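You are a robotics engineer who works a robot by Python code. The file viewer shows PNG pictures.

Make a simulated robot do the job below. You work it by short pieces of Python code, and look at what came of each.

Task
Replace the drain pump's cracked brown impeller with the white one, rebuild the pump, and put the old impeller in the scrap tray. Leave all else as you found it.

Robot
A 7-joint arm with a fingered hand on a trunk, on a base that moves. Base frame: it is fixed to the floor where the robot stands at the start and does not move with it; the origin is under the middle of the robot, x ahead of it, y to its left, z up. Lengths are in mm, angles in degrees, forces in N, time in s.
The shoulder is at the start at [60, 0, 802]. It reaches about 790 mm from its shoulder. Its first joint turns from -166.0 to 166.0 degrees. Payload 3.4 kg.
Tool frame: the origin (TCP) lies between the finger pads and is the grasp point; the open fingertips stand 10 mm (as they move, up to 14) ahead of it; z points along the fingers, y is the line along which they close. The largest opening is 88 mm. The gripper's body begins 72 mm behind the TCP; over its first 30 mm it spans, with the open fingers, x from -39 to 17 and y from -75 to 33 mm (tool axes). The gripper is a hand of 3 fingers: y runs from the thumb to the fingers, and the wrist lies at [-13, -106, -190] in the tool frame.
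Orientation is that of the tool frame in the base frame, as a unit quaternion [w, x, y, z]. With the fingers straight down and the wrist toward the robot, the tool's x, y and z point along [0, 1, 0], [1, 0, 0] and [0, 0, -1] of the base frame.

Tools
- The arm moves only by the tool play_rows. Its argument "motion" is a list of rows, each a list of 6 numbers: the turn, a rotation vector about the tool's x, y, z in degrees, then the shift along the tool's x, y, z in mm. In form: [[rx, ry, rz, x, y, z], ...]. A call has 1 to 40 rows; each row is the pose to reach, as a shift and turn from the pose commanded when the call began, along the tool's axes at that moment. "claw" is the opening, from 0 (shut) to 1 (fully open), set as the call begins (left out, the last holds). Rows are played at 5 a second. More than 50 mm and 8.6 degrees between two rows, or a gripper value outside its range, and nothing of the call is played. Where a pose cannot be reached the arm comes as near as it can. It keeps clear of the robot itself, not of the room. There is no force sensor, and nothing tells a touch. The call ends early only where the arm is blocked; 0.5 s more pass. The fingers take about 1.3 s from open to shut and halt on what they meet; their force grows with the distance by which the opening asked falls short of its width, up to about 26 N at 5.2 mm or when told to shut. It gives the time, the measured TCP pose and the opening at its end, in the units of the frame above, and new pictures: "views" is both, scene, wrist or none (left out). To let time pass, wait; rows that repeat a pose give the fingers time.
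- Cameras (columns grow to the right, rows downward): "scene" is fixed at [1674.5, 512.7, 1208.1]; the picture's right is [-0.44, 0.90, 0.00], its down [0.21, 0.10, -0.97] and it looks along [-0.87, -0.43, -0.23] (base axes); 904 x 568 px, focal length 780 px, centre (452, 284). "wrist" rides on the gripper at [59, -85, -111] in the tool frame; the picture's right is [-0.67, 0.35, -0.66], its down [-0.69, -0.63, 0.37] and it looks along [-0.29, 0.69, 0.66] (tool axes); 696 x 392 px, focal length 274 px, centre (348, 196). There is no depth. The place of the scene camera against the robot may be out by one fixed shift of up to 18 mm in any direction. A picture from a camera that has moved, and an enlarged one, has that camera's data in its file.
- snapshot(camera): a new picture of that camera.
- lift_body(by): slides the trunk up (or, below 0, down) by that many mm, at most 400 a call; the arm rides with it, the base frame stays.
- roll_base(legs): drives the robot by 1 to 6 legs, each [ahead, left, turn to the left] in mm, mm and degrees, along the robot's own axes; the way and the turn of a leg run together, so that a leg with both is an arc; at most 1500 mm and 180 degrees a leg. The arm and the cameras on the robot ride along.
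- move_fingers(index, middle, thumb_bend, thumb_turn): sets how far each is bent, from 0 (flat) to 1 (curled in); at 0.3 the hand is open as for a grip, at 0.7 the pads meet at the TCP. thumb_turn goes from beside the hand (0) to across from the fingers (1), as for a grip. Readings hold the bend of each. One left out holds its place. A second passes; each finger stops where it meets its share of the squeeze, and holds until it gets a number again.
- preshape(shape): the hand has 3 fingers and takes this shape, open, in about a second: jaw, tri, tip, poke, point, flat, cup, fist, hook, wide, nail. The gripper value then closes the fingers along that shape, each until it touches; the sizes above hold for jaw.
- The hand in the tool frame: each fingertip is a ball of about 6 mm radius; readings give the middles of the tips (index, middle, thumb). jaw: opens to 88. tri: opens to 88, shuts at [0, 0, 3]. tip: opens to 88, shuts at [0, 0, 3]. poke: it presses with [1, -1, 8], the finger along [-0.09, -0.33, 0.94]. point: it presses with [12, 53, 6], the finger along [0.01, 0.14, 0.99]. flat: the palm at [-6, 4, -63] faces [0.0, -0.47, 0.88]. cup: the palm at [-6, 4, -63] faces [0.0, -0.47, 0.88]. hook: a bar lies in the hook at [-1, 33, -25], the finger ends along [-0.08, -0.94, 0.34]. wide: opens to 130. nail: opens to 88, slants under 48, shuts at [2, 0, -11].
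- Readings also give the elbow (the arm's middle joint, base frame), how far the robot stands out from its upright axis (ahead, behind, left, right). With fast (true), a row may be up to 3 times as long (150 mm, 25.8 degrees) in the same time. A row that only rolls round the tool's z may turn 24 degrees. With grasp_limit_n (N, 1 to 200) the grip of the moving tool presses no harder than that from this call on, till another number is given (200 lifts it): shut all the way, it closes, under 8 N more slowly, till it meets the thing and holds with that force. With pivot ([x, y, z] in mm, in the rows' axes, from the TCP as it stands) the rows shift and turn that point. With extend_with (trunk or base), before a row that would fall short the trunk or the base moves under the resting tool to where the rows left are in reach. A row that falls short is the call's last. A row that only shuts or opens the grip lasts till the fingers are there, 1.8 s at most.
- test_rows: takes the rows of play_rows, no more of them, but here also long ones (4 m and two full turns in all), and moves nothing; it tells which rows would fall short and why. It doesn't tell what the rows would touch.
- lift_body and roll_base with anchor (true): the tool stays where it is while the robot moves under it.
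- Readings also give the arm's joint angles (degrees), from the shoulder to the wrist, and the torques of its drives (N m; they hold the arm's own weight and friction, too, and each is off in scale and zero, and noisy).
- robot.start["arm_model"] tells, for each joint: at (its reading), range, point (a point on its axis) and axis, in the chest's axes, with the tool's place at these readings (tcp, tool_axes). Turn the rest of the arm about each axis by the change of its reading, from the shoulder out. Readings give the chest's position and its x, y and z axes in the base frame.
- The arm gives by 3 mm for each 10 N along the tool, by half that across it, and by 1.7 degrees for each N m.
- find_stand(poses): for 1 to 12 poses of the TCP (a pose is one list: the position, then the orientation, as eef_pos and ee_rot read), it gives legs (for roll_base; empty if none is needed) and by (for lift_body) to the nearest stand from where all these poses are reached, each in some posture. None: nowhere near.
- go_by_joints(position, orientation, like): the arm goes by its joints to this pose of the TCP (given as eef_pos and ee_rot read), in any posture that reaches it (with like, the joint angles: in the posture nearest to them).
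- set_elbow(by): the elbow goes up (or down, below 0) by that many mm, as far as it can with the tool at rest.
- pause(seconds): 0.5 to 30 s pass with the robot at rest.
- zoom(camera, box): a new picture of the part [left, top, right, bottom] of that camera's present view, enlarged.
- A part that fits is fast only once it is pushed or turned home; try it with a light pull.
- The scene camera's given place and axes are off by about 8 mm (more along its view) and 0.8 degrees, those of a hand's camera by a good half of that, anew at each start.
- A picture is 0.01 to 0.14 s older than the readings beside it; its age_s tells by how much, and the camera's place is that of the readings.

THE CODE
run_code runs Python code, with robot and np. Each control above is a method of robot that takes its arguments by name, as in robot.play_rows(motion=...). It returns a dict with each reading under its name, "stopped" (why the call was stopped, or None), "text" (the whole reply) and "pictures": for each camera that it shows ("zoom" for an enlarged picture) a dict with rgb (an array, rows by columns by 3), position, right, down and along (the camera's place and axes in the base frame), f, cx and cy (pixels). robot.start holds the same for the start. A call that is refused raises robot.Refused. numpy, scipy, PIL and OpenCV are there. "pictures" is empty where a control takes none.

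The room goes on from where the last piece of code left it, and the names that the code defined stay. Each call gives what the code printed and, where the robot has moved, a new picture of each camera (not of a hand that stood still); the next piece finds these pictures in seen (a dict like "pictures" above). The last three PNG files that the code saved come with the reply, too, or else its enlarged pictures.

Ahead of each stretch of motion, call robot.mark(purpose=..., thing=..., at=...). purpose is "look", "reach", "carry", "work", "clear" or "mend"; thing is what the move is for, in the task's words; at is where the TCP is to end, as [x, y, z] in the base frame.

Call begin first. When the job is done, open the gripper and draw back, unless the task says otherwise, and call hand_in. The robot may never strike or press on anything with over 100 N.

Request:
begin()

```text
The code runs in /workdir/runs/start0.
clock: 0.0
eef_pos: [352.6, -175.6, 1109.5]
ee_rot: [0.001, 0.707, 0.707, 0.0]
width: 87.7
shape: jaw
bend: [0.3, 0.3, 0.3, 0.97]
fingertips: [[4.5, 49.2, 1.8], [-9.2, 50.6, 3.5], [0.0, -50.2, 1.1]]
joint angles: [12.0, 11.3, -50.3, 36.2, 42.8, 108.6, -35.8]
joint torques: [-0.29, -5.55, -0.18, -3.68, 0.21, -0.42, 0.02]
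elbow: [124.2, -41.5, 1051.2]
trunk travel left (down, up): [-275.0, 315.0]
robot x, y, heading: [-0.3, -3.8, -0.0]
stands out: [417.0, 245.0, 249.0, 238.0]
chest position: [-0.9, -1.0, 801.9]
chest axes: [[1.0, 0.0, 0.0005], [0.0, 1.0, -0.0003], [-0.0005, 0.0003, 1.0]]
at 0 s; pictures: scene, wrist
```

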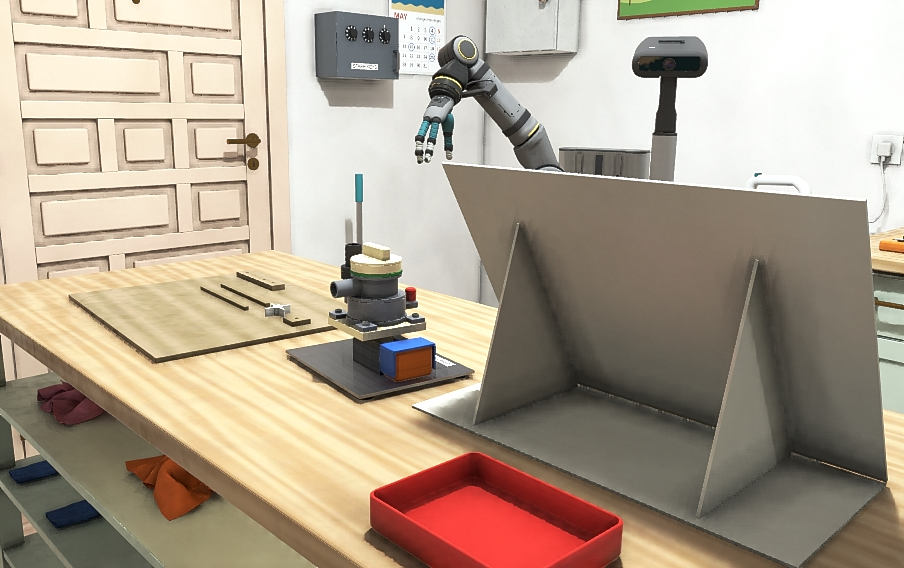

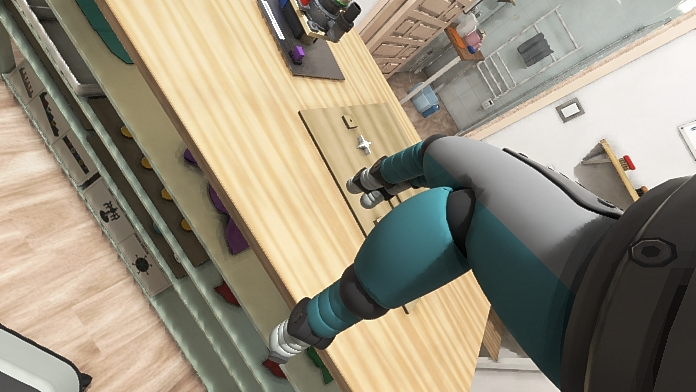

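```python
import json
print({k:v for k,v in robot.start.items() if k not in ('pictures','text')})
p=robot.start['pictures']
for k in p: print(k,{a:b for a,b in p[k].items() if a!='rgb'})
z=robot.zoom(camera='scene',box=[280,160,480,410])
z=robot.zoom(camera='scene',box=[170,250,330,350])
z=robot.zoom(camera='wrist',box=[240,0,400,170])
```

```text
{'stopped': None, 'clock': 0.0, 'eef_pos': [352.6, -175.6, 1109.5], 'ee_rot': [0.001, 0.707, 0.707, 0.0], 'width': 87.7, 'shape': 'jaw', 'bend': [0.3, 0.3, 0.3, 0.97], 'fingertips': [[4.5, 49.2, 1.8], [-9.2, 50.6, 3.5], [0.0, -50.2, 1.1]], 'joint angles': [12.0, 11.3, -50.3, 36.2, 42.8, 108.6, -35.8], 'joint torques': [-0.29, -5.55, -0.18, -3.68, 0.21, -0.42, 0.02], 'elbow': [124.2, -41.5, 1051.2], 'trunk travel left (down, up)': [-275.0, 315.0], 'robot x, y, heading': [-0.3, -3.8, -0.0], 'stands out': [417.0, 245.0, 249.0, 238.0], 'chest position': [-0.9, -1.0, 801.9], 'chest axes': [[1.0, 0.0, 0.0005], [0.0, 1.0, -0.0003], [-0.0005, 0.0003, 1.0]], 'arm_model': {'at': [11.96, 11.28, -50.28, 36.16, 42.81, 108.64, -35.76], 'range': [[-164.0, 164.0], [-84.0, 118.0], [-147.0, 147.0], [2.0, 147.0], [-164.0, 164.0], [-115.0, 115.0], [-172.0, 172.0]], 'point': [[60.3, -0.2, -153.2], [60.4, -0.2, 0.3], [75.4, -3.4, 76.9], [125.9, -41.1, 251.3], [159.3, -72.5, 346.0], [248.5, -189.5, 497.5], [290.6, -189.4, 441.6]], 'axis': [[-0.0005, 0.0003, -1.0], [0.2073, 0.9783, 0.0001], [0.1919, -0.0408, 0.9806], [0.8703, 0.4688, -0.1508], [0.4226, -0.5536, 0.7176], [0.4666, 0.8117, 0.3514], [0.6011, 0.0004, -0.7992]], 'slides': [False, False, False, False, False, False, False], 'tcp': [354.3, -176.7, 307.6], 'tool_axes': [[-0.0005, 1.0, 0.0002], [1.0, 0.0005, -0.0009], [-0.0009, 0.0002, -1.0]]}}
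scene {'position': array([1674.5,  512.7, 1208.1]), 'right': array([-0.4404,  0.8978,  0.    ]), 'down': array([ 0.2109,  0.1034, -0.972 ]), 'along': array([-0.8727, -0.4281, -0.2349]), 'f': 780.3, 'cx': 452.0, 'cy': 284.0, 'age_s': 0.04}
wrist {'position': array([ 268.3, -117.3, 1220.4]), 'right': array([ 0.3498, -0.6688,  0.656 ]), 'down': array([-0.6288, -0.6868, -0.3648]), 'along': array([ 0.6944, -0.2849, -0.6608]), 'f': 274.1, 'cx': 348.0, 'cy': 196.0, 'age_s': 0.041}
at 0 s; pictures: 002_zoom.png, 003_zoom.png, 004_zoom.png
```

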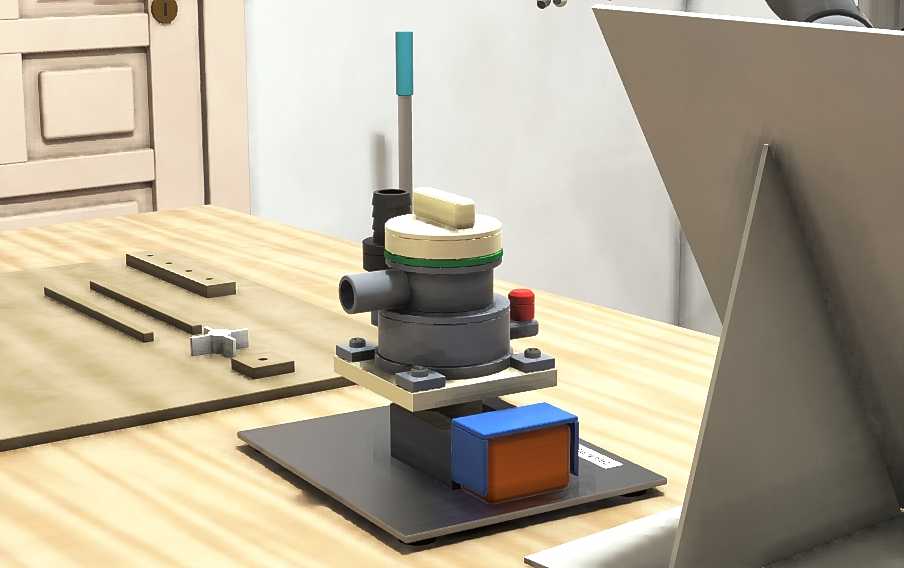

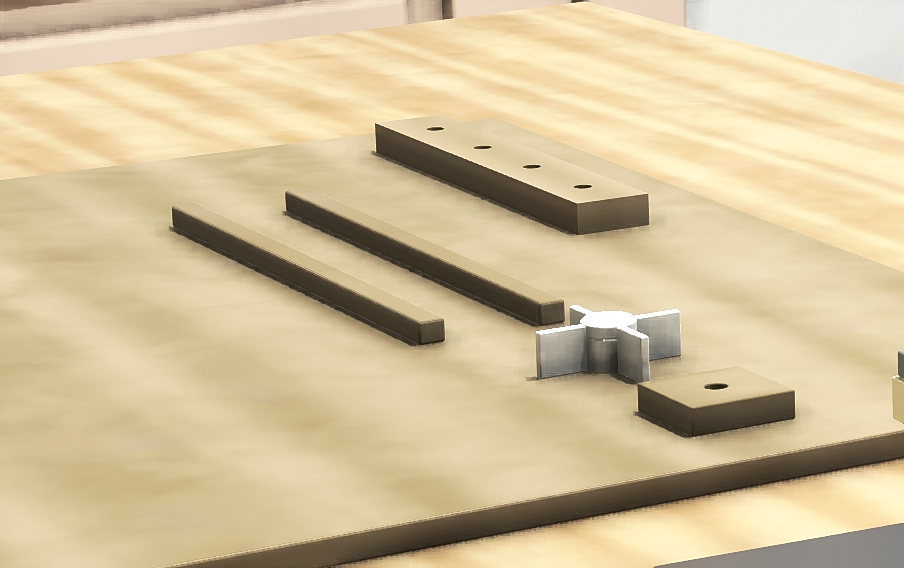

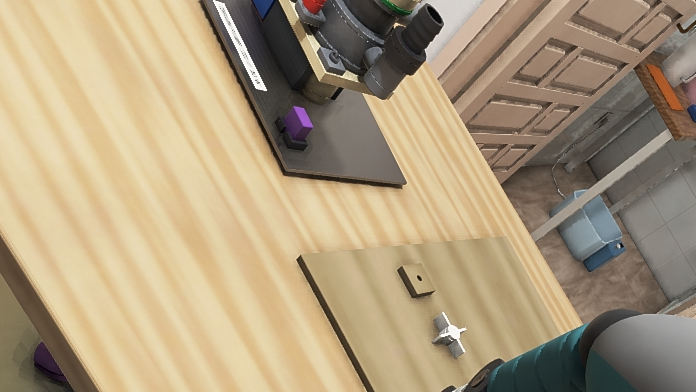

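```python
z=robot.zoom(camera='scene',box=[310,230,440,345])
z=robot.zoom(camera='scene',box=[320,160,400,290])
z=robot.zoom(camera='wrist',box=[255,0,371,80])
```

```text
at 0 s; pictures: 005_zoom.png, 006_zoom.png, 007_zoom.png
```

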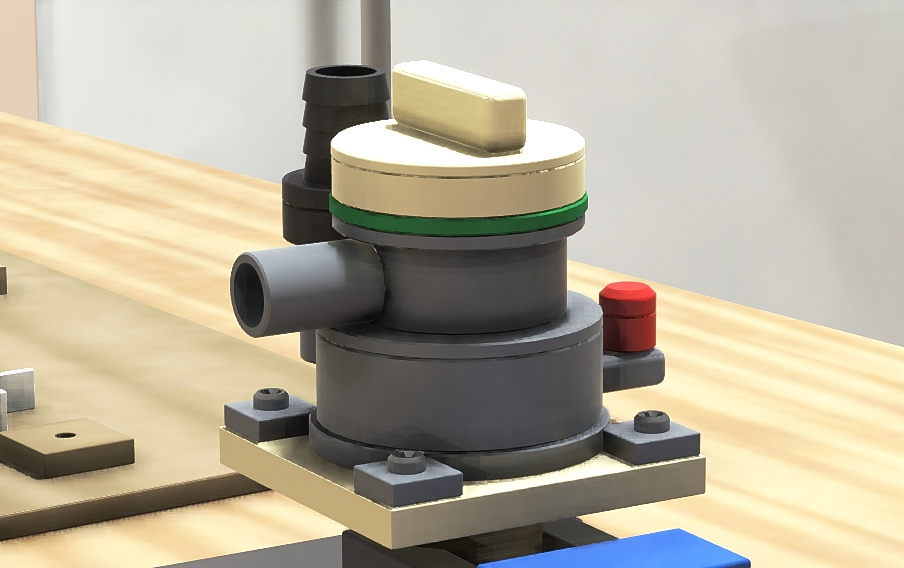

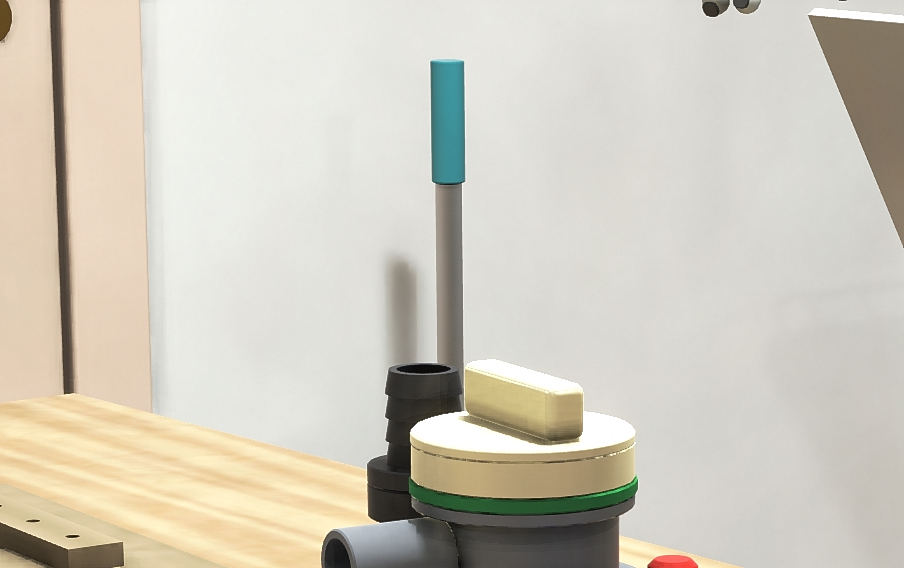

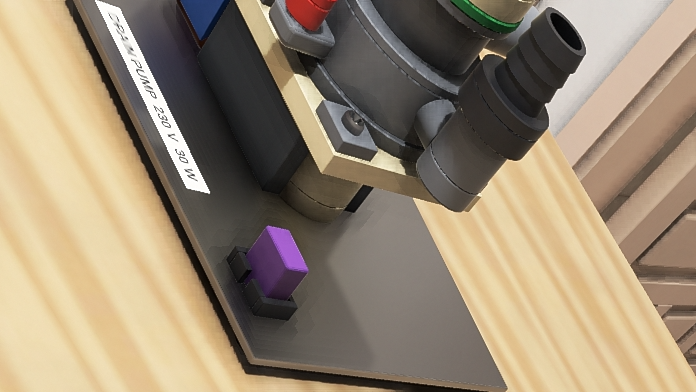

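```python
from scipy.spatial.transform import Rotation as R
from PIL import Image
import cv2
np.set_printoptions(precision=1,suppress=True)
def ray(c,u,v):
    d=np.array(c['along'])+np.array(c['right'])*(u-c['cx'])/c['f']+np.array(c['down'])*(v-c['cy'])/c['f']
    return np.array(c['position'],float),d/np.linalg.norm(d)
def tri(*obs):
    A=np.zeros((3,3));b=np.zeros(3);rs=[]
    for c,u,v in obs:
        o,d=ray(c,u,v);M=np.eye(3)-np.outer(d,d);A+=M;b+=M@o;rs.append((o,M))
    x=np.linalg.solve(A,b)
    return x,[round(float(np.linalg.norm(M@(x-o))),1) for o,M in rs]
def onz(c,u,v,z):
    o,d=ray(c,u,v);return o+d*(z-o[2])/d[2]
def proj(c,p):
    q=np.array(p,float)-c['position'];w=q@c['along']
    return np.array([c['cx']+c['f']*(q@c['right'])/w,c['cy']+c['f']*(q@c['down'])/w])
S0=robot.start['pictures']['scene'];W0=robot.start['pictures']['wrist']
zs=robot.zoom(camera='scene',box=[170,250,330,350])['pictures']['zoom']
zw=robot.zoom(camera='wrist',box=[240,0,400,170])['pictures']['zoom']
zp=robot.zoom(camera='scene',box=[280,160,480,410])['pictures']['zoom']
print('imp top',tri((zs,607,320),(zw,453,333)))
print('block hole',tri((zs,716,386),(zw,419,279)))
print('hose top',tri((zp,391,193),(zw,432,13)))
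print('plate corner',tri((zp,237,432),(zw,406,184)))
print('mat corner',tri((S0,157,358),(zw,505,236)))
```

```text
imp top (array([ 759.9, -233.5,  895.8]), [0.9, 0.9])
block hole (array([ 785.1, -178.4,  890.6]), [0.7, 0.7])
hose top (array([ 852.7,  -30. , 1022.7]), [0.7, 0.7])
plate corner (array([ 898.4, -109.5,  883.8]), [1.3, 1.3])
mat corner (array([1000.3, -230.7,  886. ]), [1.2, 1.2])
at 0 s; pictures: 008_zoom.png, 009_zoom.png, 010_zoom.png
```

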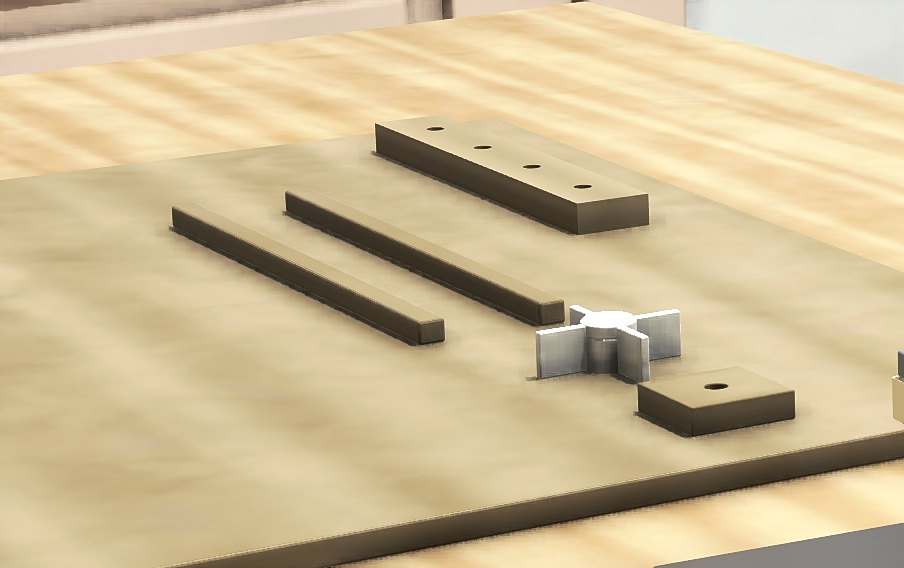

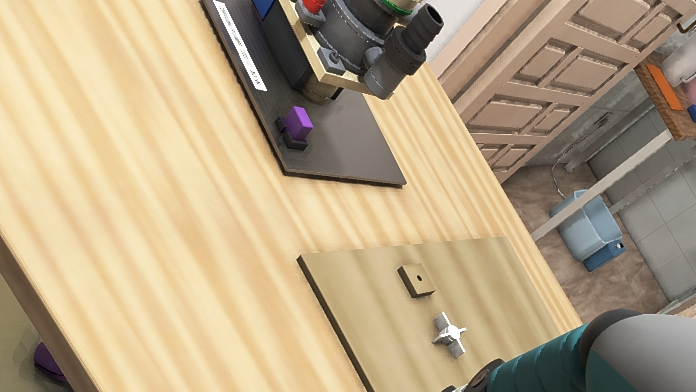

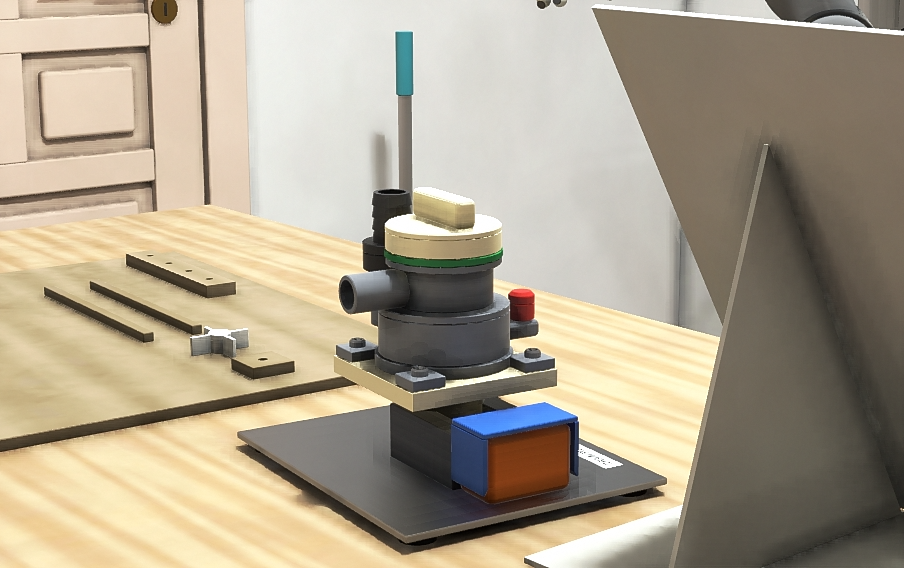

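```python
for n,uv,z in [('board base corner L',(413,407),876),('board base R near',(800,566),876),('board base R far',(887,484),876),('tray a',(371,495),905),('tray b',(474,453),905),('tray c',(623,520),905),
  ('plate a',(286,351),884),('plate b',(360,398),884),('plate c',(474,372),884),('mat a',(68,295),882),('mat b',(157,358),882),('table far corner',(270,250),872),('table edge',(495,307),872),('edge other',(0,318),872),('edge other',(350,566),872)]:
    print(n,onz(S0,*uv,z))
for uv in [(97,0),(200,190),(330,370)]: print('edge',onz(W0,*uv,872))
for x in (650,700,750,800,850,900,950):
    o,d=ray(S0,443,164);a=o+d*(x-o[0])/d[0]
    o,d=ray(S0,866,201);b=o+d*(x-o[0])/d[0]
    print(x,a,b)
for z in (1040,1030,1020): print(onz(zp,444,224,z))
```

```text
board base corner L [975.  121.9 876. ]
board base R near [1112.   518.2  876. ]
board base R far [944.4 580.6 876. ]
tray a [1205.6  212.3  905. ]
tray b [1103.3  253.8  905. ]
tray c [1155.6  398.   905. ]
plate a [ 899.9 -108.5  884. ]
plate b [995.2  66.5 884. ]
plate c [864.2 144.8 884. ]
mat a [ 817.9 -626.5  882. ]
mat b [ 990.4 -242.7  882. ]
table far corner [ 314.4 -608.   872. ]
table edge [538.5  33.7 872. ]
edge other [ 937.  -631.2  872. ]
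edge other [1250.8  221.4  872. ]
edge [555.1 167.7 872. ]
edge [448.  -85.7 872. ]
edge [ 369.7 -369.4  872. ]
650 [ 650.    -4.5 1110.9] [ 650.   546.5 1088.7]
700 [ 700.    20.8 1115.6] [ 700.   544.9 1094.6]
750 [ 750.    46.  1120.4] [ 750.   543.2 1100.4]
800 [ 800.    71.2 1125.1] [ 800.   541.6 1106.2]
850 [ 850.    96.5 1129.9] [ 850.   539.9 1112. ]
900 [ 900.   121.7 1134.6] [ 900.   538.3 1117.9]
950 [ 950.   147.  1139.3] [ 950.   536.6 1123.7]
[ 982.4   84.  1040. ]
[ 941.2   58.5 1030. ]
[ 900.   33. 1020.]
at 0 s; pictures: none, as the robot has not moved
```

```python
z=robot.zoom(camera='scene',box=[350,430,650,568])
z=robot.zoom(camera='scene',box=[620,100,904,300])
z=robot.zoom(camera='scene',box=[390,20,560,180])
```

```text
at 0 s; pictures: 011_zoom.png, 012_zoom.png, 013_zoom.png
```

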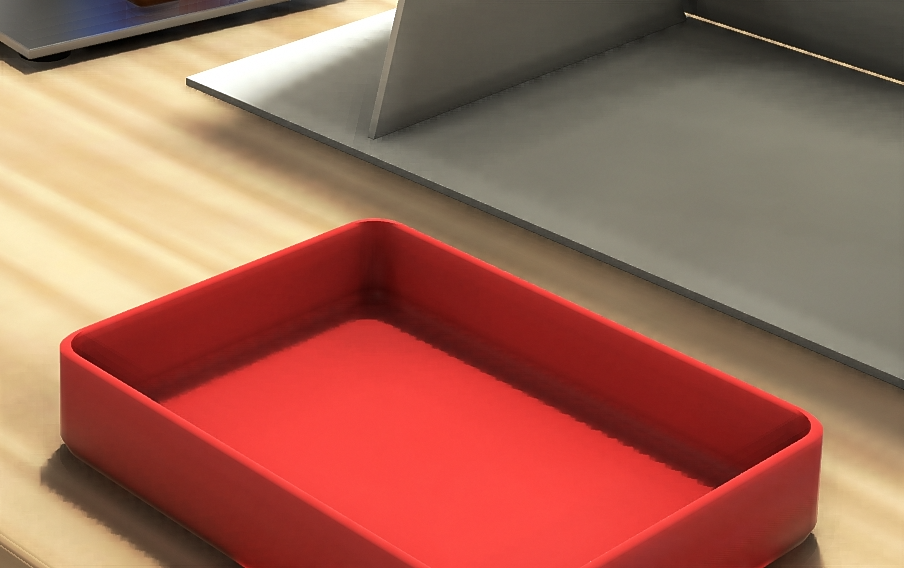

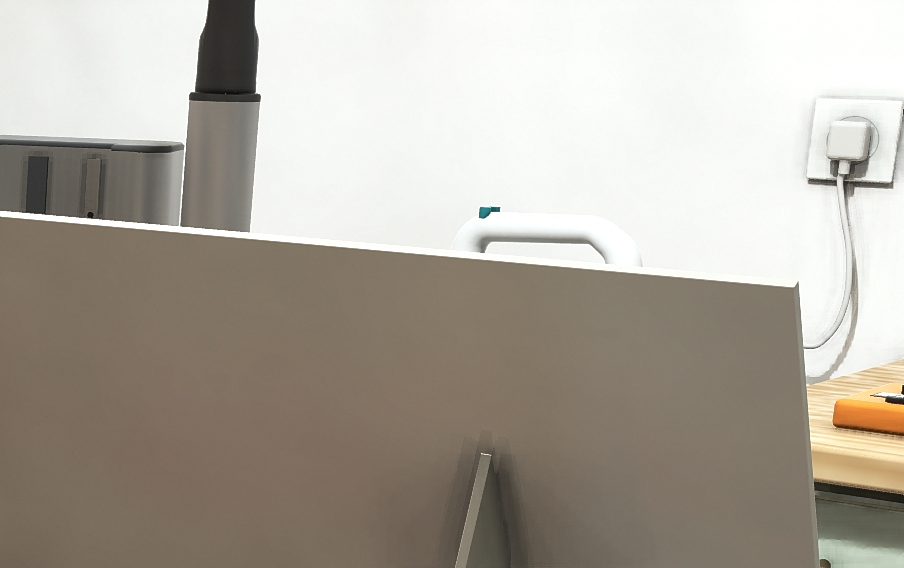

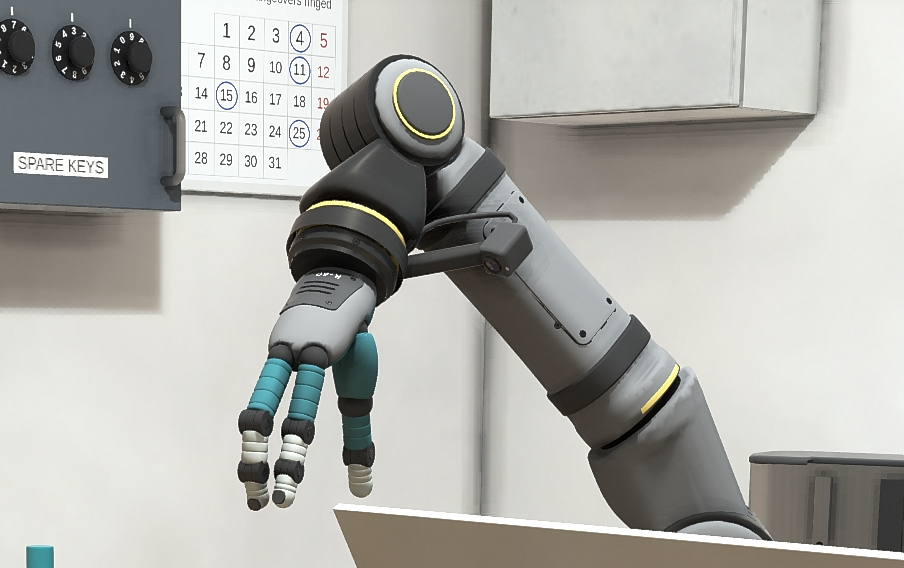

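```python
def q2R(q): return R.from_quat([q[1],q[2],q[3],q[0]])
def R2q(r): 
    x,y,z,w=r.as_quat(); return [w,x,y,z]
R0=R.from_matrix(np.array([[0,1,0],[1,0,0],[0,0,-1.]]).T)
def down(yaw,pitch=0,roll=0):
    # yaw about vertical; pitch>0 tips the fingers forward (away from wrist side); roll about tool y
    return R.from_euler('z',yaw,degrees=True)*R.from_euler('y',-pitch,degrees=True)*R.from_euler('x',roll,degrees=True)*R0
ST={}
def sync(r):
    ST['p']=np.array(r['eef_pos'],float);ST['R']=q2R(r['ee_rot']);ST['last']=r
def show(r):
    print({k:r.get(k) for k in ('stopped','clock','eef_pos','ee_rot','width','bend','joint angles','joint torques','robot x, y, heading','trunk travel left (down, up)','elbow')})
def mkrows(way,step=35,astep=7,ease=True):
    # way: list of (pos,Rot); piecewise-linear path, resampled
    P=[ST['p']]+[np.array(w[0],float) for w in way];Q=[ST['R']]+[w[1] for w in way]
    rows=[]
    for i in range(len(way)):
        st=way[i][2] if len(way[i])>2 else step
        d=np.linalg.norm(P[i+1]-P[i]);rv=(Q[i].inv()*Q[i+1]).as_rotvec()
        n=max(1,int(np.ceil(max(d/st,np.degrees(np.linalg.norm(rv))/astep)-1e-6)))
        for k in range(1,n+1):
            t=k/n;p=P[i]+(P[i+1]-P[i])*t;q=Q[i]*R.from_rotvec(rv*t)
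            rows.append([float(x) for x in np.r_[np.degrees((ST['R'].inv()*q).as_rotvec()),ST['R'].inv().apply(p-ST['p'])]])
    return rows,P[-1],Q[-1]
def go(way,step=35,astep=7,quiet=False,**kw):
    rows,p,q=mkrows(way,step,astep)
    r=robot.play_rows(motion=rows,**kw)
    if r['stopped']:
        print('STOPPED',r['text']);sync(r)
    else:
        ST['p']=p;ST['R']=q;ST['last']=r
    if not quiet:
        show(r);print('err',np.array(r['eef_pos'])-p,np.degrees((q2R(r['ee_rot'])*q.inv()).as_rotvec()))
    return r
def test(way,step=35,astep=7):
    rows,p,q=mkrows(way,step,astep);r=robot.test_rows(motion=rows);print(len(rows),r['text'])
robot.mark(purpose='look',thing='service sheet and drain pump',at=[420,-20,1300])
r=robot.lift_body(by=250);show(r);sync(r)
test([([420,-20,1300],down(45))])
```

```text
{'stopped': None, 'clock': 3.8, 'eef_pos': [352.7, -176.2, 1358.0], 'ee_rot': [0.001, 0.707, 0.707, 0.0], 'width': 87.8, 'bend': [0.3, 0.3, 0.3, 0.97], 'joint angles': [12.2, 11.3, -49.9, 36.1, 42.7, 108.6, -35.7], 'joint torques': [-0.12, -5.31, -0.12, -3.82, 0.29, -0.35, 0.09], 'robot x, y, heading': [-0.3, -3.8, -0.0], 'trunk travel left (down, up)': [-525.0, 65.0], 'elbow': [126.7, -43.8, 1302.7]}
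7 every row is in reach
fingertips at the last pose, as now bent (base frame): [[452.0, 18.0, 1300.0], [462.0, 9.0, 1299.0], [385.0, -55.0, 1301.0]]
at 4 s; pictures: scene, wrist
```

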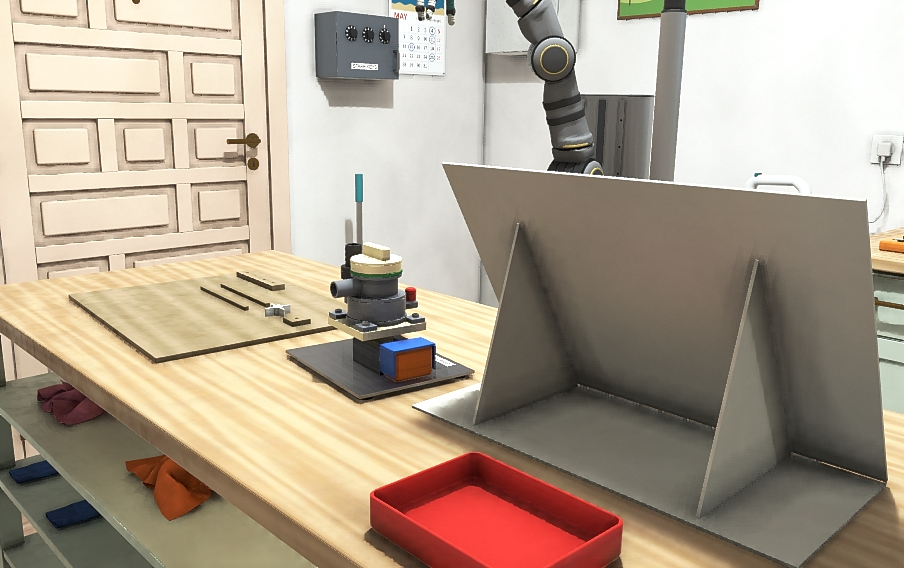

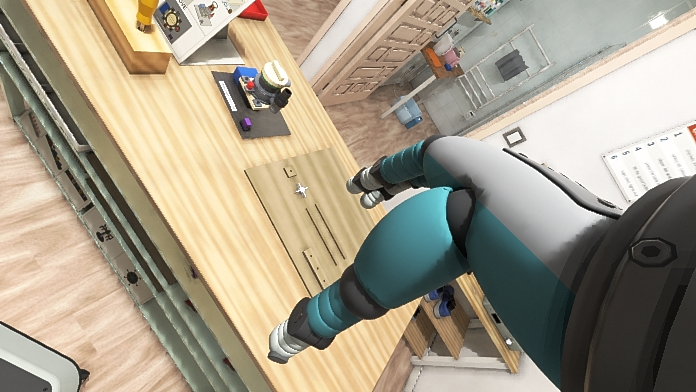

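```python
W1=seen['wrist']
zw1=robot.zoom(camera='wrist',box=[200,40,330,150])['pictures']['zoom']
zw1b=robot.zoom(camera='wrist',box=[230,140,370,300])['pictures']['zoom']
r=go([([420,-20,1300],down(40))])
```

```text
{'stopped': None, 'clock': 6.1, 'eef_pos': [420.3, -20.8, 1302.5], 'ee_rot': [0.0, 0.422, 0.906, -0.001], 'width': 87.8, 'bend': [0.3, 0.3, 0.3, 0.97], 'joint angles': [-11.4, 4.3, -33.8, 56.9, 34.8, 98.0, -50.2], 'joint torques': [0.08, -5.34, 0.08, -4.97, 0.37, -0.23, 0.02], 'robot x, y, heading': [-0.3, -3.8, -0.0], 'trunk travel left (down, up)': [-525.0, 65.0], 'elbow': [112.4, -9.7, 1310.2]}
err [ 0.3 -0.8  2.5] [-0.1  0.   0. ]
at 6 s; pictures: scene, wrist, 017_zoom.png, 018_zoom.png
```

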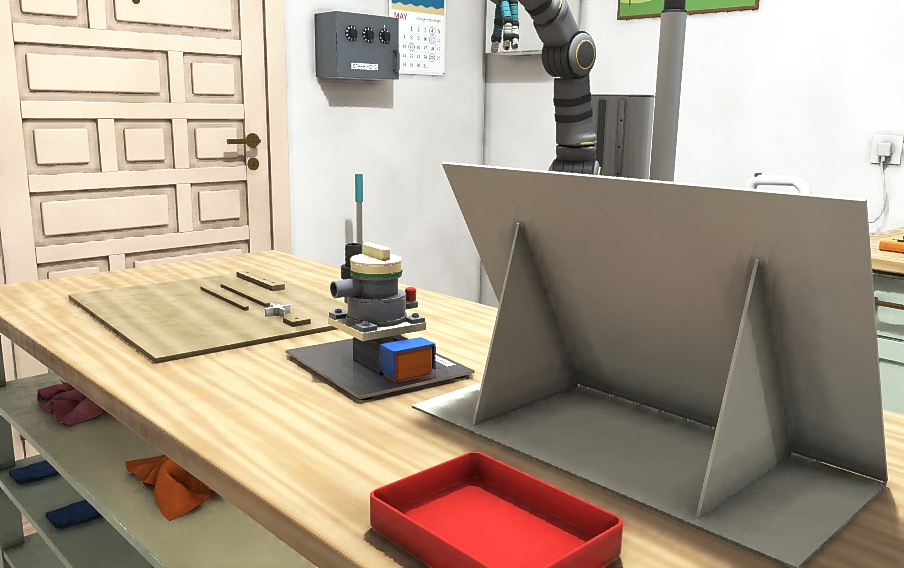

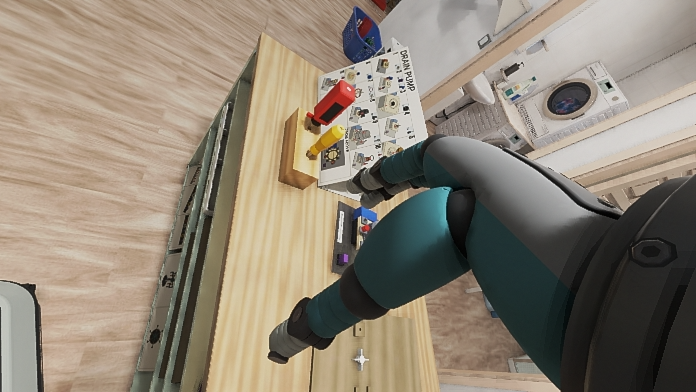

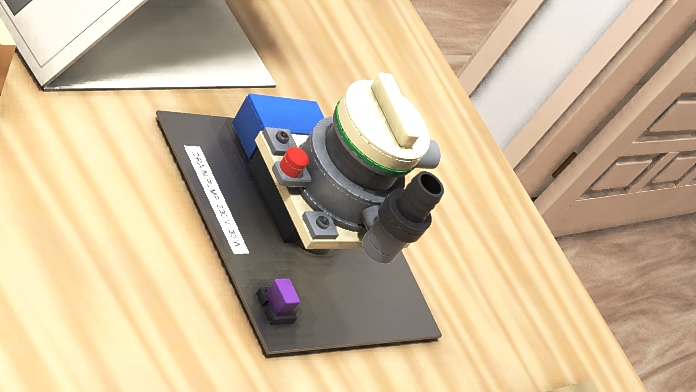

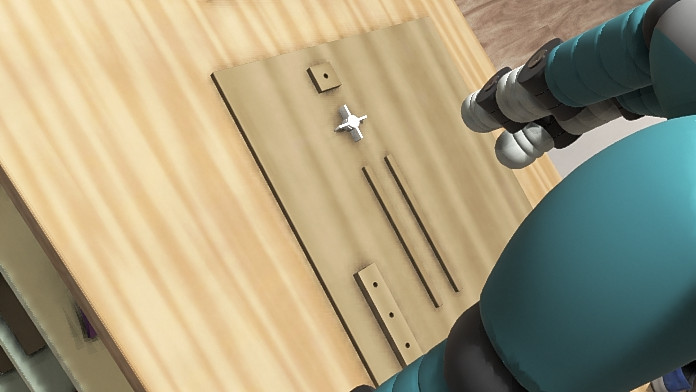

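```python
W2=seen['wrist']
def mosaic(cam,box,tile=(116,65)):
    # list of 6x zooms covering the box
    out=[]
    xs=np.arange(box[0],box[2],tile[0]-6);ys=np.arange(box[1],box[3],tile[1]-6)
    for x in xs:
        for y in ys:
            out.append(robot.zoom(camera=cam,box=[int(x),int(y),int(x+tile[0]),int(y+tile[1])])['pictures']['zoom'])
    return out
def plane_view(pics,o,ex,ey,w,h,s):
    # orthographic picture of the plane o+ex*u+ey*v, s px per mm
    U,V=np.meshgrid(np.arange(int(w*s))/s,np.arange(int(h*s))/s)
    P=np.array(o)+U[...,None]*np.array(ex)+V[...,None]*np.array(ey)
    img=np.zeros(U.shape+(3,),np.uint8)
    for c in pics:
        q=P-c['position'];d=q@c['along']
        u=c['cx']+c['f']*(q@c['right'])/d;v=c['cy']+c['f']*(q@c['down'])/d
        H,Wd=c['rgb'].shape[:2];m=(u>1)&(u<Wd-2)&(v>1)&(v<H-2)&(d>0)
        im=cv2.remap(np.ascontiguousarray(c['rgb']),(u-.5).astype(np.float32),(v-.5).astype(np.float32),cv2.INTER_CUBIC)
        img[m]=im[m]
    return img
M2=mosaic('wrist',[315,40,420,200])
TL=tri((S0,866,201),(W2,408,46));print(TL)
BL=tri((S0,887,482),(W2,322,73));print(BL)
BR=tri((W1,178,63),(W2,318,187));print(BR)
TLp,BLp,BRp=TL[0],BL[0],BR[0]
ex=BRp-BLp;wd=np.linalg.norm(ex);ex/=wd;ey=BLp-TLp;ey-=ex*(ey@ex);ht=np.linalg.norm(ey);ey/=ht
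print(wd,ht,ex*100,ey*100)
img=plane_view(M2,TLp-ex*20-ey*20,ex,ey,wd+40,ht+40,3)
Image.fromarray(img).save('sheet.png')
```

```text
(array([1069.8,  535.1, 1141.8]), [4.8, 4.8])
(array([943.7, 588.1, 885.4]), [10.7, 10.7])
(array([738.8, 160.1, 939.4]), [1.4, 1.4])
477.64037350225374 289.75134421606856 [-42.9 -89.6  11.3] [-46.8  11.4 -87.6]
at 6 s; pictures: sheet.png
```

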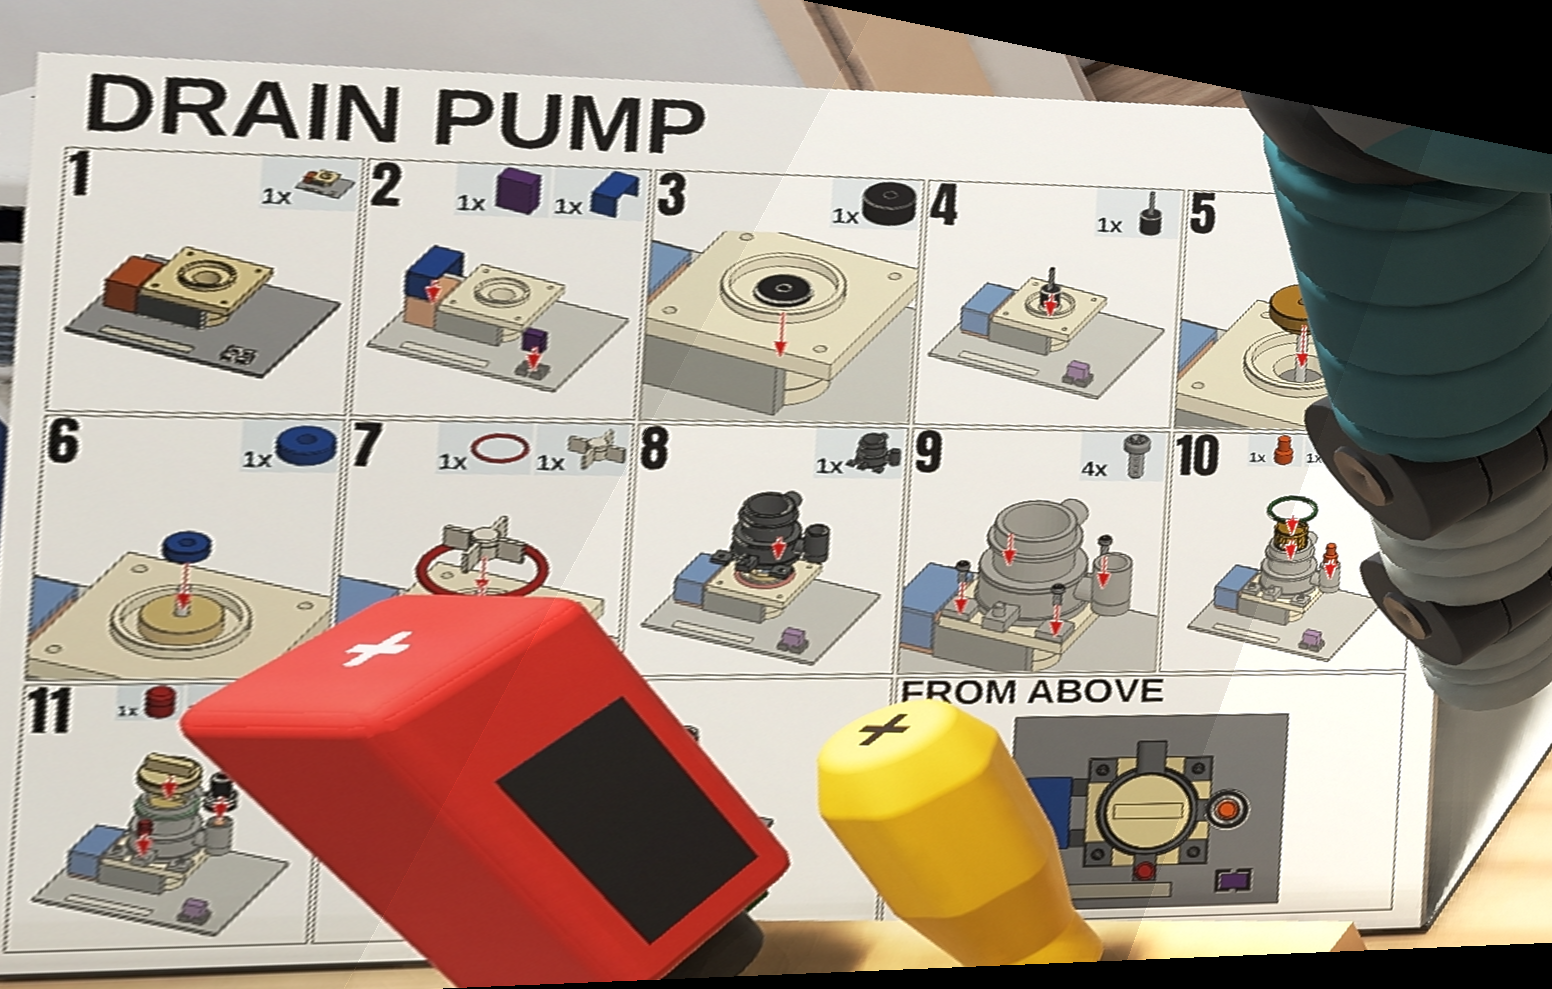

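```python
def rz(cam,box,name,rot=0,scale=1.5):
    z=robot.zoom(camera=cam,box=box)['pictures']['zoom']
    im=Image.fromarray(z['rgb'])
    im=im.resize((int(im.width*scale),int(im.height*scale)),Image.LANCZOS).rotate(rot,expand=True,resample=Image.BICUBIC)
    im.save(name);return z
z2a=robot.zoom(camera='wrist',box=[270,75,390,195])['pictures']['zoom']
z2b=robot.zoom(camera='wrist',box=[280,75,396,140])['pictures']['zoom']
z2c=robot.zoom(camera='wrist',box=[270,120,386,185])['pictures']['zoom']
```

```text
at 6 s; pictures: 024_zoom.png, 025_zoom.png, 026_zoom.png
```

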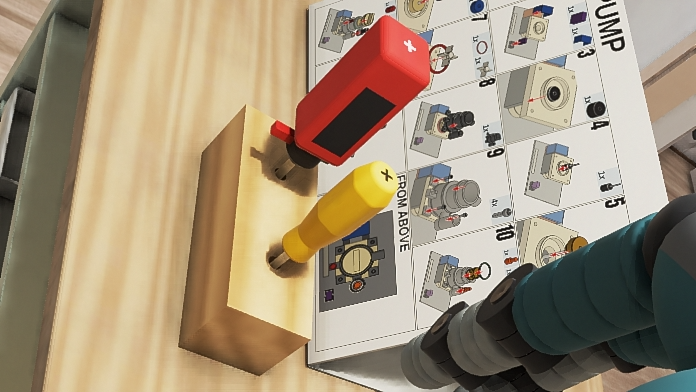

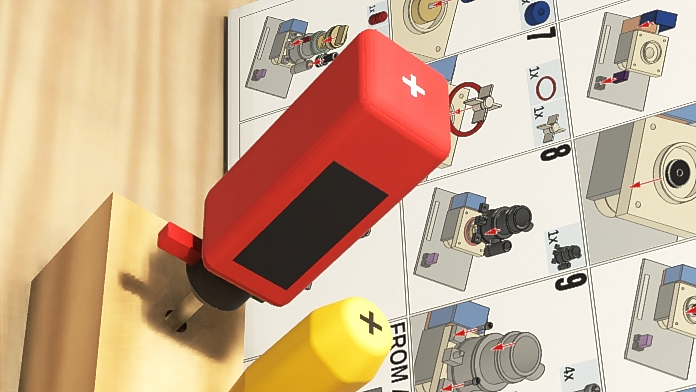

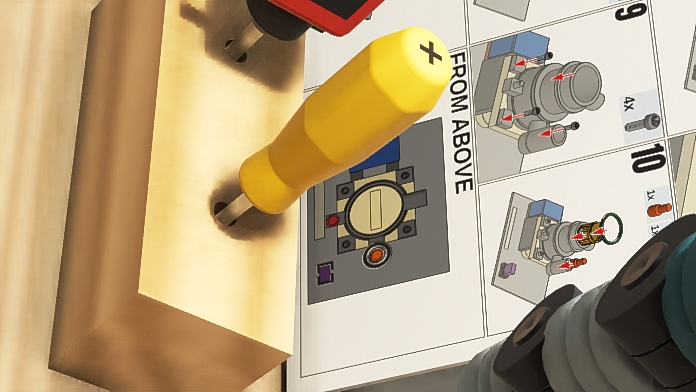

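```python
hd=np.radians(-20);nn=np.array([np.cos(hd),np.sin(hd),0]);ll=np.array([-np.sin(hd),np.cos(hd),0])
def T(p): p=np.array(p);return np.array([p@nn,p@ll,p[2]])
def Ti(n,l,z): return nn*n+ll*l+np.array([0,0,z])
for n,a,b in [('imp',(zs,607,320),(zw1b,352,120)),('blockhole',(zs,716,386),(zw1b,325,75)),('h1',(zs,583,186),(zw1b,375,285)),('h2',(zs,532,166),(zw1b,391,314)),('h3',(zs,482,147),(zw1b,408,345)),
   ('hose',(zp,391,193),(zw1,431,184)),('redcap',(zp,521,292),(zw1,297,157)),('screw FL',(zp,532,352),(zw1,283,135)),('plate FL',(zp,666,480),(zw1,157,112)),('plate BR',(zp,237,432),(zw1,440,338)),('board base',(S0,413,407),(zw1,275,85))]:
    x,e=tri(a,b);print(n,x,e,T(x))
print('imp w-w',tri((zw,453,333),(zw1b,352,120),(W2,362,360)))
print('block corner top',tri((W1,130,54),(z2a,227,306)),'bottom',tri((W1,128,73),(z2a,178,346)))
for uv in [(227,306),(246,105),(309,338),(277,263),(281,174)]:
    print(uv,[T(onz(z2a,*uv,z)) for z in (930,940)])
for uv in [(262,32),(207,390)]: print('edge',T(onz(W2,*uv,872)))
for uv in [(0,280),(36,285),(40,390)]: print('base',onz(W2,*uv,250),onz(W2,*uv,300))
for uv in [(0,322),(88,370)]: print('base',onz(W1,*uv,250),onz(W1,*uv,300))
```

```text
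imp [ 760.3 -232.8  895.5] [0.4, 0.4] [794.1  41.3 895.5]
blockhole [ 785.  -178.2  890.3] [0.4, 0.4] [798.6 101.  890.3]
h1 [ 621.8 -355.   891.5] [3.1, 3.1] [ 705.7 -120.9  891.5]
h2 [ 608.2 -386.2  891.9] [3.3, 3.3] [ 703.6 -154.9  891.9]
h3 [ 593.4 -419.1  892.1] [4.0, 4.0] [ 700.9 -190.9  892.1]
hose [ 847.9  -34.3 1022.2] [0.5, 0.5] [ 808.5  257.8 1022.2]
redcap [828.7  39.5 968.1] [0.9, 0.9] [765.2 320.6 968.1]
screw FL [860.9  64.2 944.3] [1.1, 1.1] [787.  354.8 944.3]
plate FL [850.5 140.8 879.8] [1.8, 1.8] [751.  423.1 879.8]
plate BR [ 895.8 -111.5  883. ] [1.1, 1.1] [879.9 201.6 883. ]
board base [974.5 124.  875.9] [2.0, 2.0] [873.4 449.8 875.9]
imp w-w (array([ 757.7, -234.6,  900.2]), [2.3, 2.4, 4.5])
block corner top (array([644.7, 184.7, 978.9]), [6.1, 6.1]) bottom (array([645.8, 184.4, 921. ]), [1.8, 1.8])
(227, 306) [array([575.8, 434.9, 930. ]), array([570.3, 427.6, 940. ])]
(246, 105) [array([580. , 631.5, 930. ]), array([574.4, 620.1, 940. ])]
(309, 338) [array([647.4, 434.8, 930. ]), array([640.4, 427.5, 940. ])]
(277, 263) [array([616. , 490.3, 930. ]), array([609.7, 481.9, 940. ])]
(281, 174) [array([616.2, 578.7, 930. ]), array([609.9, 568.5, 940. ])]
edge [469.5 915.  872. ]
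edge [484.8  14.7 872. ]
base [187.6 192.2 250. ] [193.3 182.7 300. ]
base [250.  162.1 250. ] [252.9 153.9 300. ]
base [ 251.5 -106.3  250. ] [ 254.4 -103.   300. ]
base [242.2  67.2 250. ] [243.3  59.6 300. ]
base [ 241. -185.  250.] [ 242.1 -182.2  300. ]
at 6 s; pictures: none, as the robot has not moved
```

```python
def onvert(c,u,v,xy):
    o,d=ray(c,u,v);t=((np.array(xy[:2])-o[:2])@d[:2])/(d[:2]@d[:2]);p=o+d*t
    return p,np.linalg.norm(p[:2]-np.array(xy[:2]))
b0=onz(z2a,178,346,874);print('block bottom corner',T(b0),'top',onvert(z2a,227,306,b0))
zt=onvert(z2a,227,306,b0)[0][2]
hr=onz(z2b,176,321,zt);hy=onz(z2c,226,214,zt);print('holes',T(hr),T(hy))
top=onvert(z2b,414,84,hr);print('red top',top,'yellow top',onvert(z2c,431,54,hy))
for uv in [(370,28),(447,62),(448,160),(362,108)]: print('top corner',T(onz(z2b,*uv,top[0][2])))
print('nose bottom',onvert(z2b,205,293,hr))
AM=robot.start['arm_model']
AX=np.array(AM['axis']);PT=np.array(AM['point']);Q0=np.array(AM['at']);RG=np.array(AM['range'])
TA=np.array(AM['tool_axes']).T
def fk(q):
    Rm=np.eye(3);t=np.zeros(3);pts=[]
    for i in range(7):
        pts.append(Rm@PT[i]+t)
        Ri=R.from_rotvec(AX[i]/np.linalg.norm(AX[i])*np.radians(q[i]-Q0[i])).as_matrix()
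        t=t+Rm@(PT[i]-Ri@PT[i]);Rm=Rm@Ri
    return Rm@np.array(AM['tcp'])+t,Rm@TA,np.array(pts)
print(fk(ST['last']['joint angles']),ST['last']['chest position'])
```

```text
block bottom corner [568.3 425.  874. ] top (array([679.4, 205. , 943.6]), np.float64(0.04842855611163779))
holes [607.2 564.3 943.6] [605.7 478.1 943.6]
red top (array([ 761.2,  325.6, 1102.8]), np.float64(3.852710026357837)) yellow top (array([ 734. ,  240.1, 1070.9]), np.float64(2.3391432704398945))
top corner [ 583.2  580.  1102.8]
top corner [ 621.7  590.9 1102.8]
top corner [ 619.1  538.3 1102.8]
top corner [ 578.4  536.1 1102.8]
nose bottom (array([763.4, 322.8, 965.6]), np.float64(0.2797090206558334))
(array([421.5, -21. , 250.4]), array([[-0.6,  0.8, -0. ],
       [ 0.8,  0.6, -0. ],
       [ 0. , -0. , -1. ]]), array([[  60.3,   -0.2, -153.2],
       [  60.4,   -0.2,    0.3],
       [  66.2,    0.9,   78.2],
       [ 111.3,   -9.5,  257.8],
       [ 177. ,  -32.9,  336.5],
       [ 348.7,  -98.8,  440.3],
       [ 380.9,  -71.7,  384.4]])) [0.0, -0.7, 1050.7]
at 6 s; pictures: none, as the robot has not moved
```

```python
from scipy.optimize import least_squares
def ik(p,Rt,base,trunk,q0=None,w=0.02):
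    bx,by,bh=base;Rb=R.from_euler('z',bh,degrees=True)
    pc=Rb.inv().apply(np.array(p)-np.array([bx,by,trunk]));Rc=(Rb.inv()*Rt).as_matrix()
    if q0 is None: q0=np.array([-np.degrees(np.arctan2(pc[1],pc[0])),35,-20,50,20,80,-20.])
    def f(q):
        a,b,_=fk(q);return np.r_[a-pc,200*R.from_matrix(b.T@Rc).as_rotvec(),w*(q-q0)]
    s=least_squares(f,np.clip(q0,RG[:,0]+1,RG[:,1]-1),bounds=(RG[:,0],RG[:,1]))
    return s.x,np.linalg.norm(s.fun[:6])
def yawto(p,base): return np.degrees(np.arctan2(p[1]-base[1],p[0]-base[0]))
targets={'drv':Ti(607,564,1062),'drv up':Ti(607,564,1140),'sFL':Ti(787,352,1113),'sBL':Ti(855,345,1113),'sBLup':Ti(855,345,1180),'sBR':Ti(850,280,1113),'rack1':Ti(706,-121,1065),'rack4':Ti(699,-226,1065),'imp':Ti(794,41,890)}
for st in [(180,230),(195,200),(195,150)]:
    b=Ti(*st,0);base=(b[0],b[1],-20)
    print(st)
    for k,p in targets.items():
        y=70 if k.startswith('drv') else yawto(p,base)
        q,e=ik(p,down(y),base,1115);print('  ',k,round(y),q,round(e,1))
poses=[list(p)+R2q(down(70 if k.startswith('drv') else yawto(p,(240,130)))) for k,p in targets.items()]
print(robot.find_stand(poses=poses)['text'])
```

```text
(180, 230)
   drv 70 [-33.1  25.2  -2.7  86.8  40.9  54.5 -79.6] 0.0
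   drv up 70 [-35.5  22.4  -6.1  76.5  37.4  65.5 -70.9] 0.0
   sFL -9 [-26.7  26.8 -21.4  76.7  15.1  41.5  -8.9] 0.0
   sBL -10 [-19.   46.1 -21.5  46.4  19.9  52.7  -7.6] 0.0
   sBLup -10 [-12.4  56.7 -20.5  14.1  19.7  72.6  -2.4] 2.2
   sBR -16 [-14.5  41.3 -21.4  54.5  19.6  49.6  -9.3] 0.0
   rack1 -54 [ 26.5  34.4 -18.9  74.   22.8  37.5 -18.9] 0.0
   rack4 -61 [ 39.6  54.4 -19.   40.6  23.6  50.3 -13.7] 0.0
   imp -37 [ 16.   50.2  -6.7  80.6  26.7  13.6 -25.5] 0.0
(195, 200)
   drv 70 [-37.3  26.   -2.5  85.5  39.9  52.3 -75.3] 0.0
   drv up 70 [-39.8  23.3  -6.1  75.1  36.4  63.4 -66.7] 0.0
   sFL -6 [-30.5  25.  -21.4  79.2  14.1  40.6  -8.1] 0.0
   sBL -8 [-23.2  43.  -21.7  51.7  19.3  50.7  -7.9] 0.0
   sBLup -8 [-18.7  49.1 -21.6  28.   19.3  67.3  -4.2] 0.0
   sBR -13 [-18.8  37.6 -21.6  60.5  18.8  47.4  -9.5] 0.0
   rack1 -52 [ 23.7  27.3 -18.7  84.6  21.6  33.7 -19.7] 0.0
   rack4 -60 [ 35.5  43.  -19.   60.2  23.7  42.7 -17.5] 0.0
   imp -35 [ 15.7  45.7  -3.5  88.7  25.1   9.5 -25.9] 0.0
(195, 150)
   drv 70 [-41.3  33.1  -1.5  74.7  36.6  52.3 -67.6] 0.0
   drv up 70 [-43.4  31.4  -5.   63.1  34.   64.  -59.7] 0.0
   sFL -1 [-34.8  29.  -21.8  73.6  15.3  42.5  -7.8] 0.0
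   sBL -4 [-25.9  48.3 -21.6  42.8  19.7  54.1  -6.3] 0.0
   sBLup -4 [-19.9  57.  -20.3  13.9  19.1  71.7  -1.6] 5.3
   sBR -9 [-22.8  40.3 -21.7  56.2  19.   48.9  -8.5] 0.0
   rack1 -48 [ 18.3  21.2 -18.5  93.2  19.7  30.8 -19.3] 0.0
   rack4 -57 [ 29.9  34.  -18.8  74.6  22.9  37.3 -19.4] 0.0
   imp -30 [ 11.5  43.6  -2.4  92.6  24.1   7.4 -25.2] 0.0
legs: None
by: None
at 6 s; pictures: scene, wrist
```

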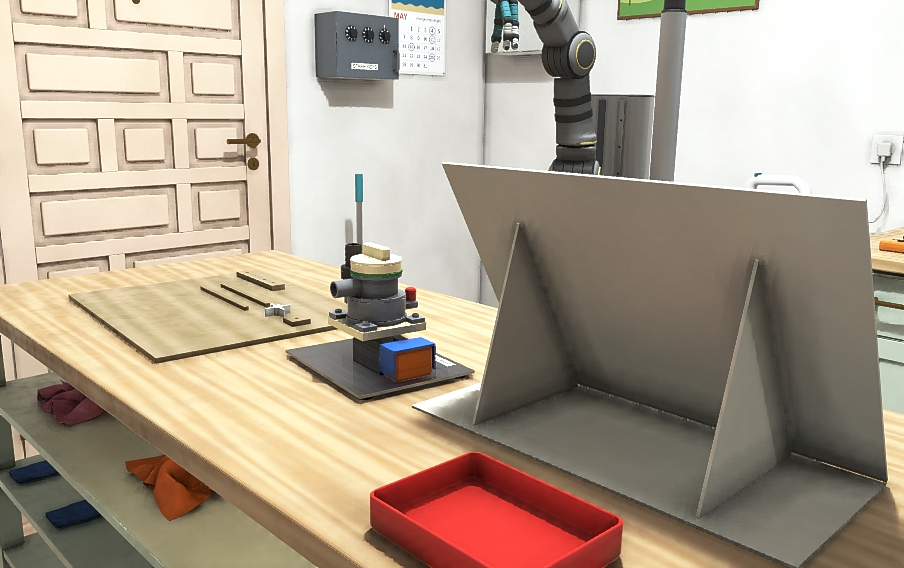

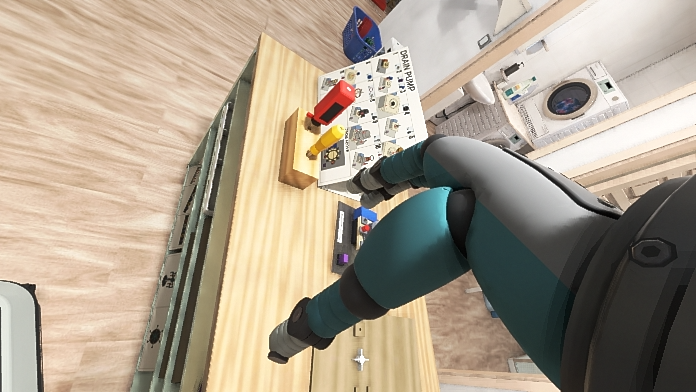

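```python
for uv in [(33,0),(130,165),(235,345)]: print('edge W1',T(onz(W1,*uv,872)))
for uv in [(97,0),(200,190),(330,370)]: print('edge W0',T(onz(W0,*uv,872)))
for z in (0,100,200):
    print(z,T(onz(W2,131,390,z)),T(onz(W2,187,165,z)),T(onz(W1,0,105,z)),T(onz(W1,188,390,z)))
z=robot.zoom(camera='wrist',box=[100,40,300,392])
```

```text
edge W1 [482.8 590.1 872. ]
edge W1 [475.3 230.1 872. ]
edge W1 [ 465.8 -169.7  872. ]
edge W0 [464.3 347.5 872. ]
edge W0 [450.3  72.7 872. ]
edge W0 [ 473.8 -220.7  872. ]
0 [503.8 -62.2   0. ] [480.5 892.4   0. ] [467.1 950.9   0. ] [ 488.2 -401.9    0. ]
100 [490.1 -52.  100. ] [468.4 835.  100. ] [455.2 885.  100. ] [ 474.9 -375.7  100. ]
200 [476.3 -41.9 200. ] [456.3 777.7 200. ] [443.3 819.1 200. ] [ 461.6 -349.6  200. ]
at 6 s; pictures: 029_zoom.png
```

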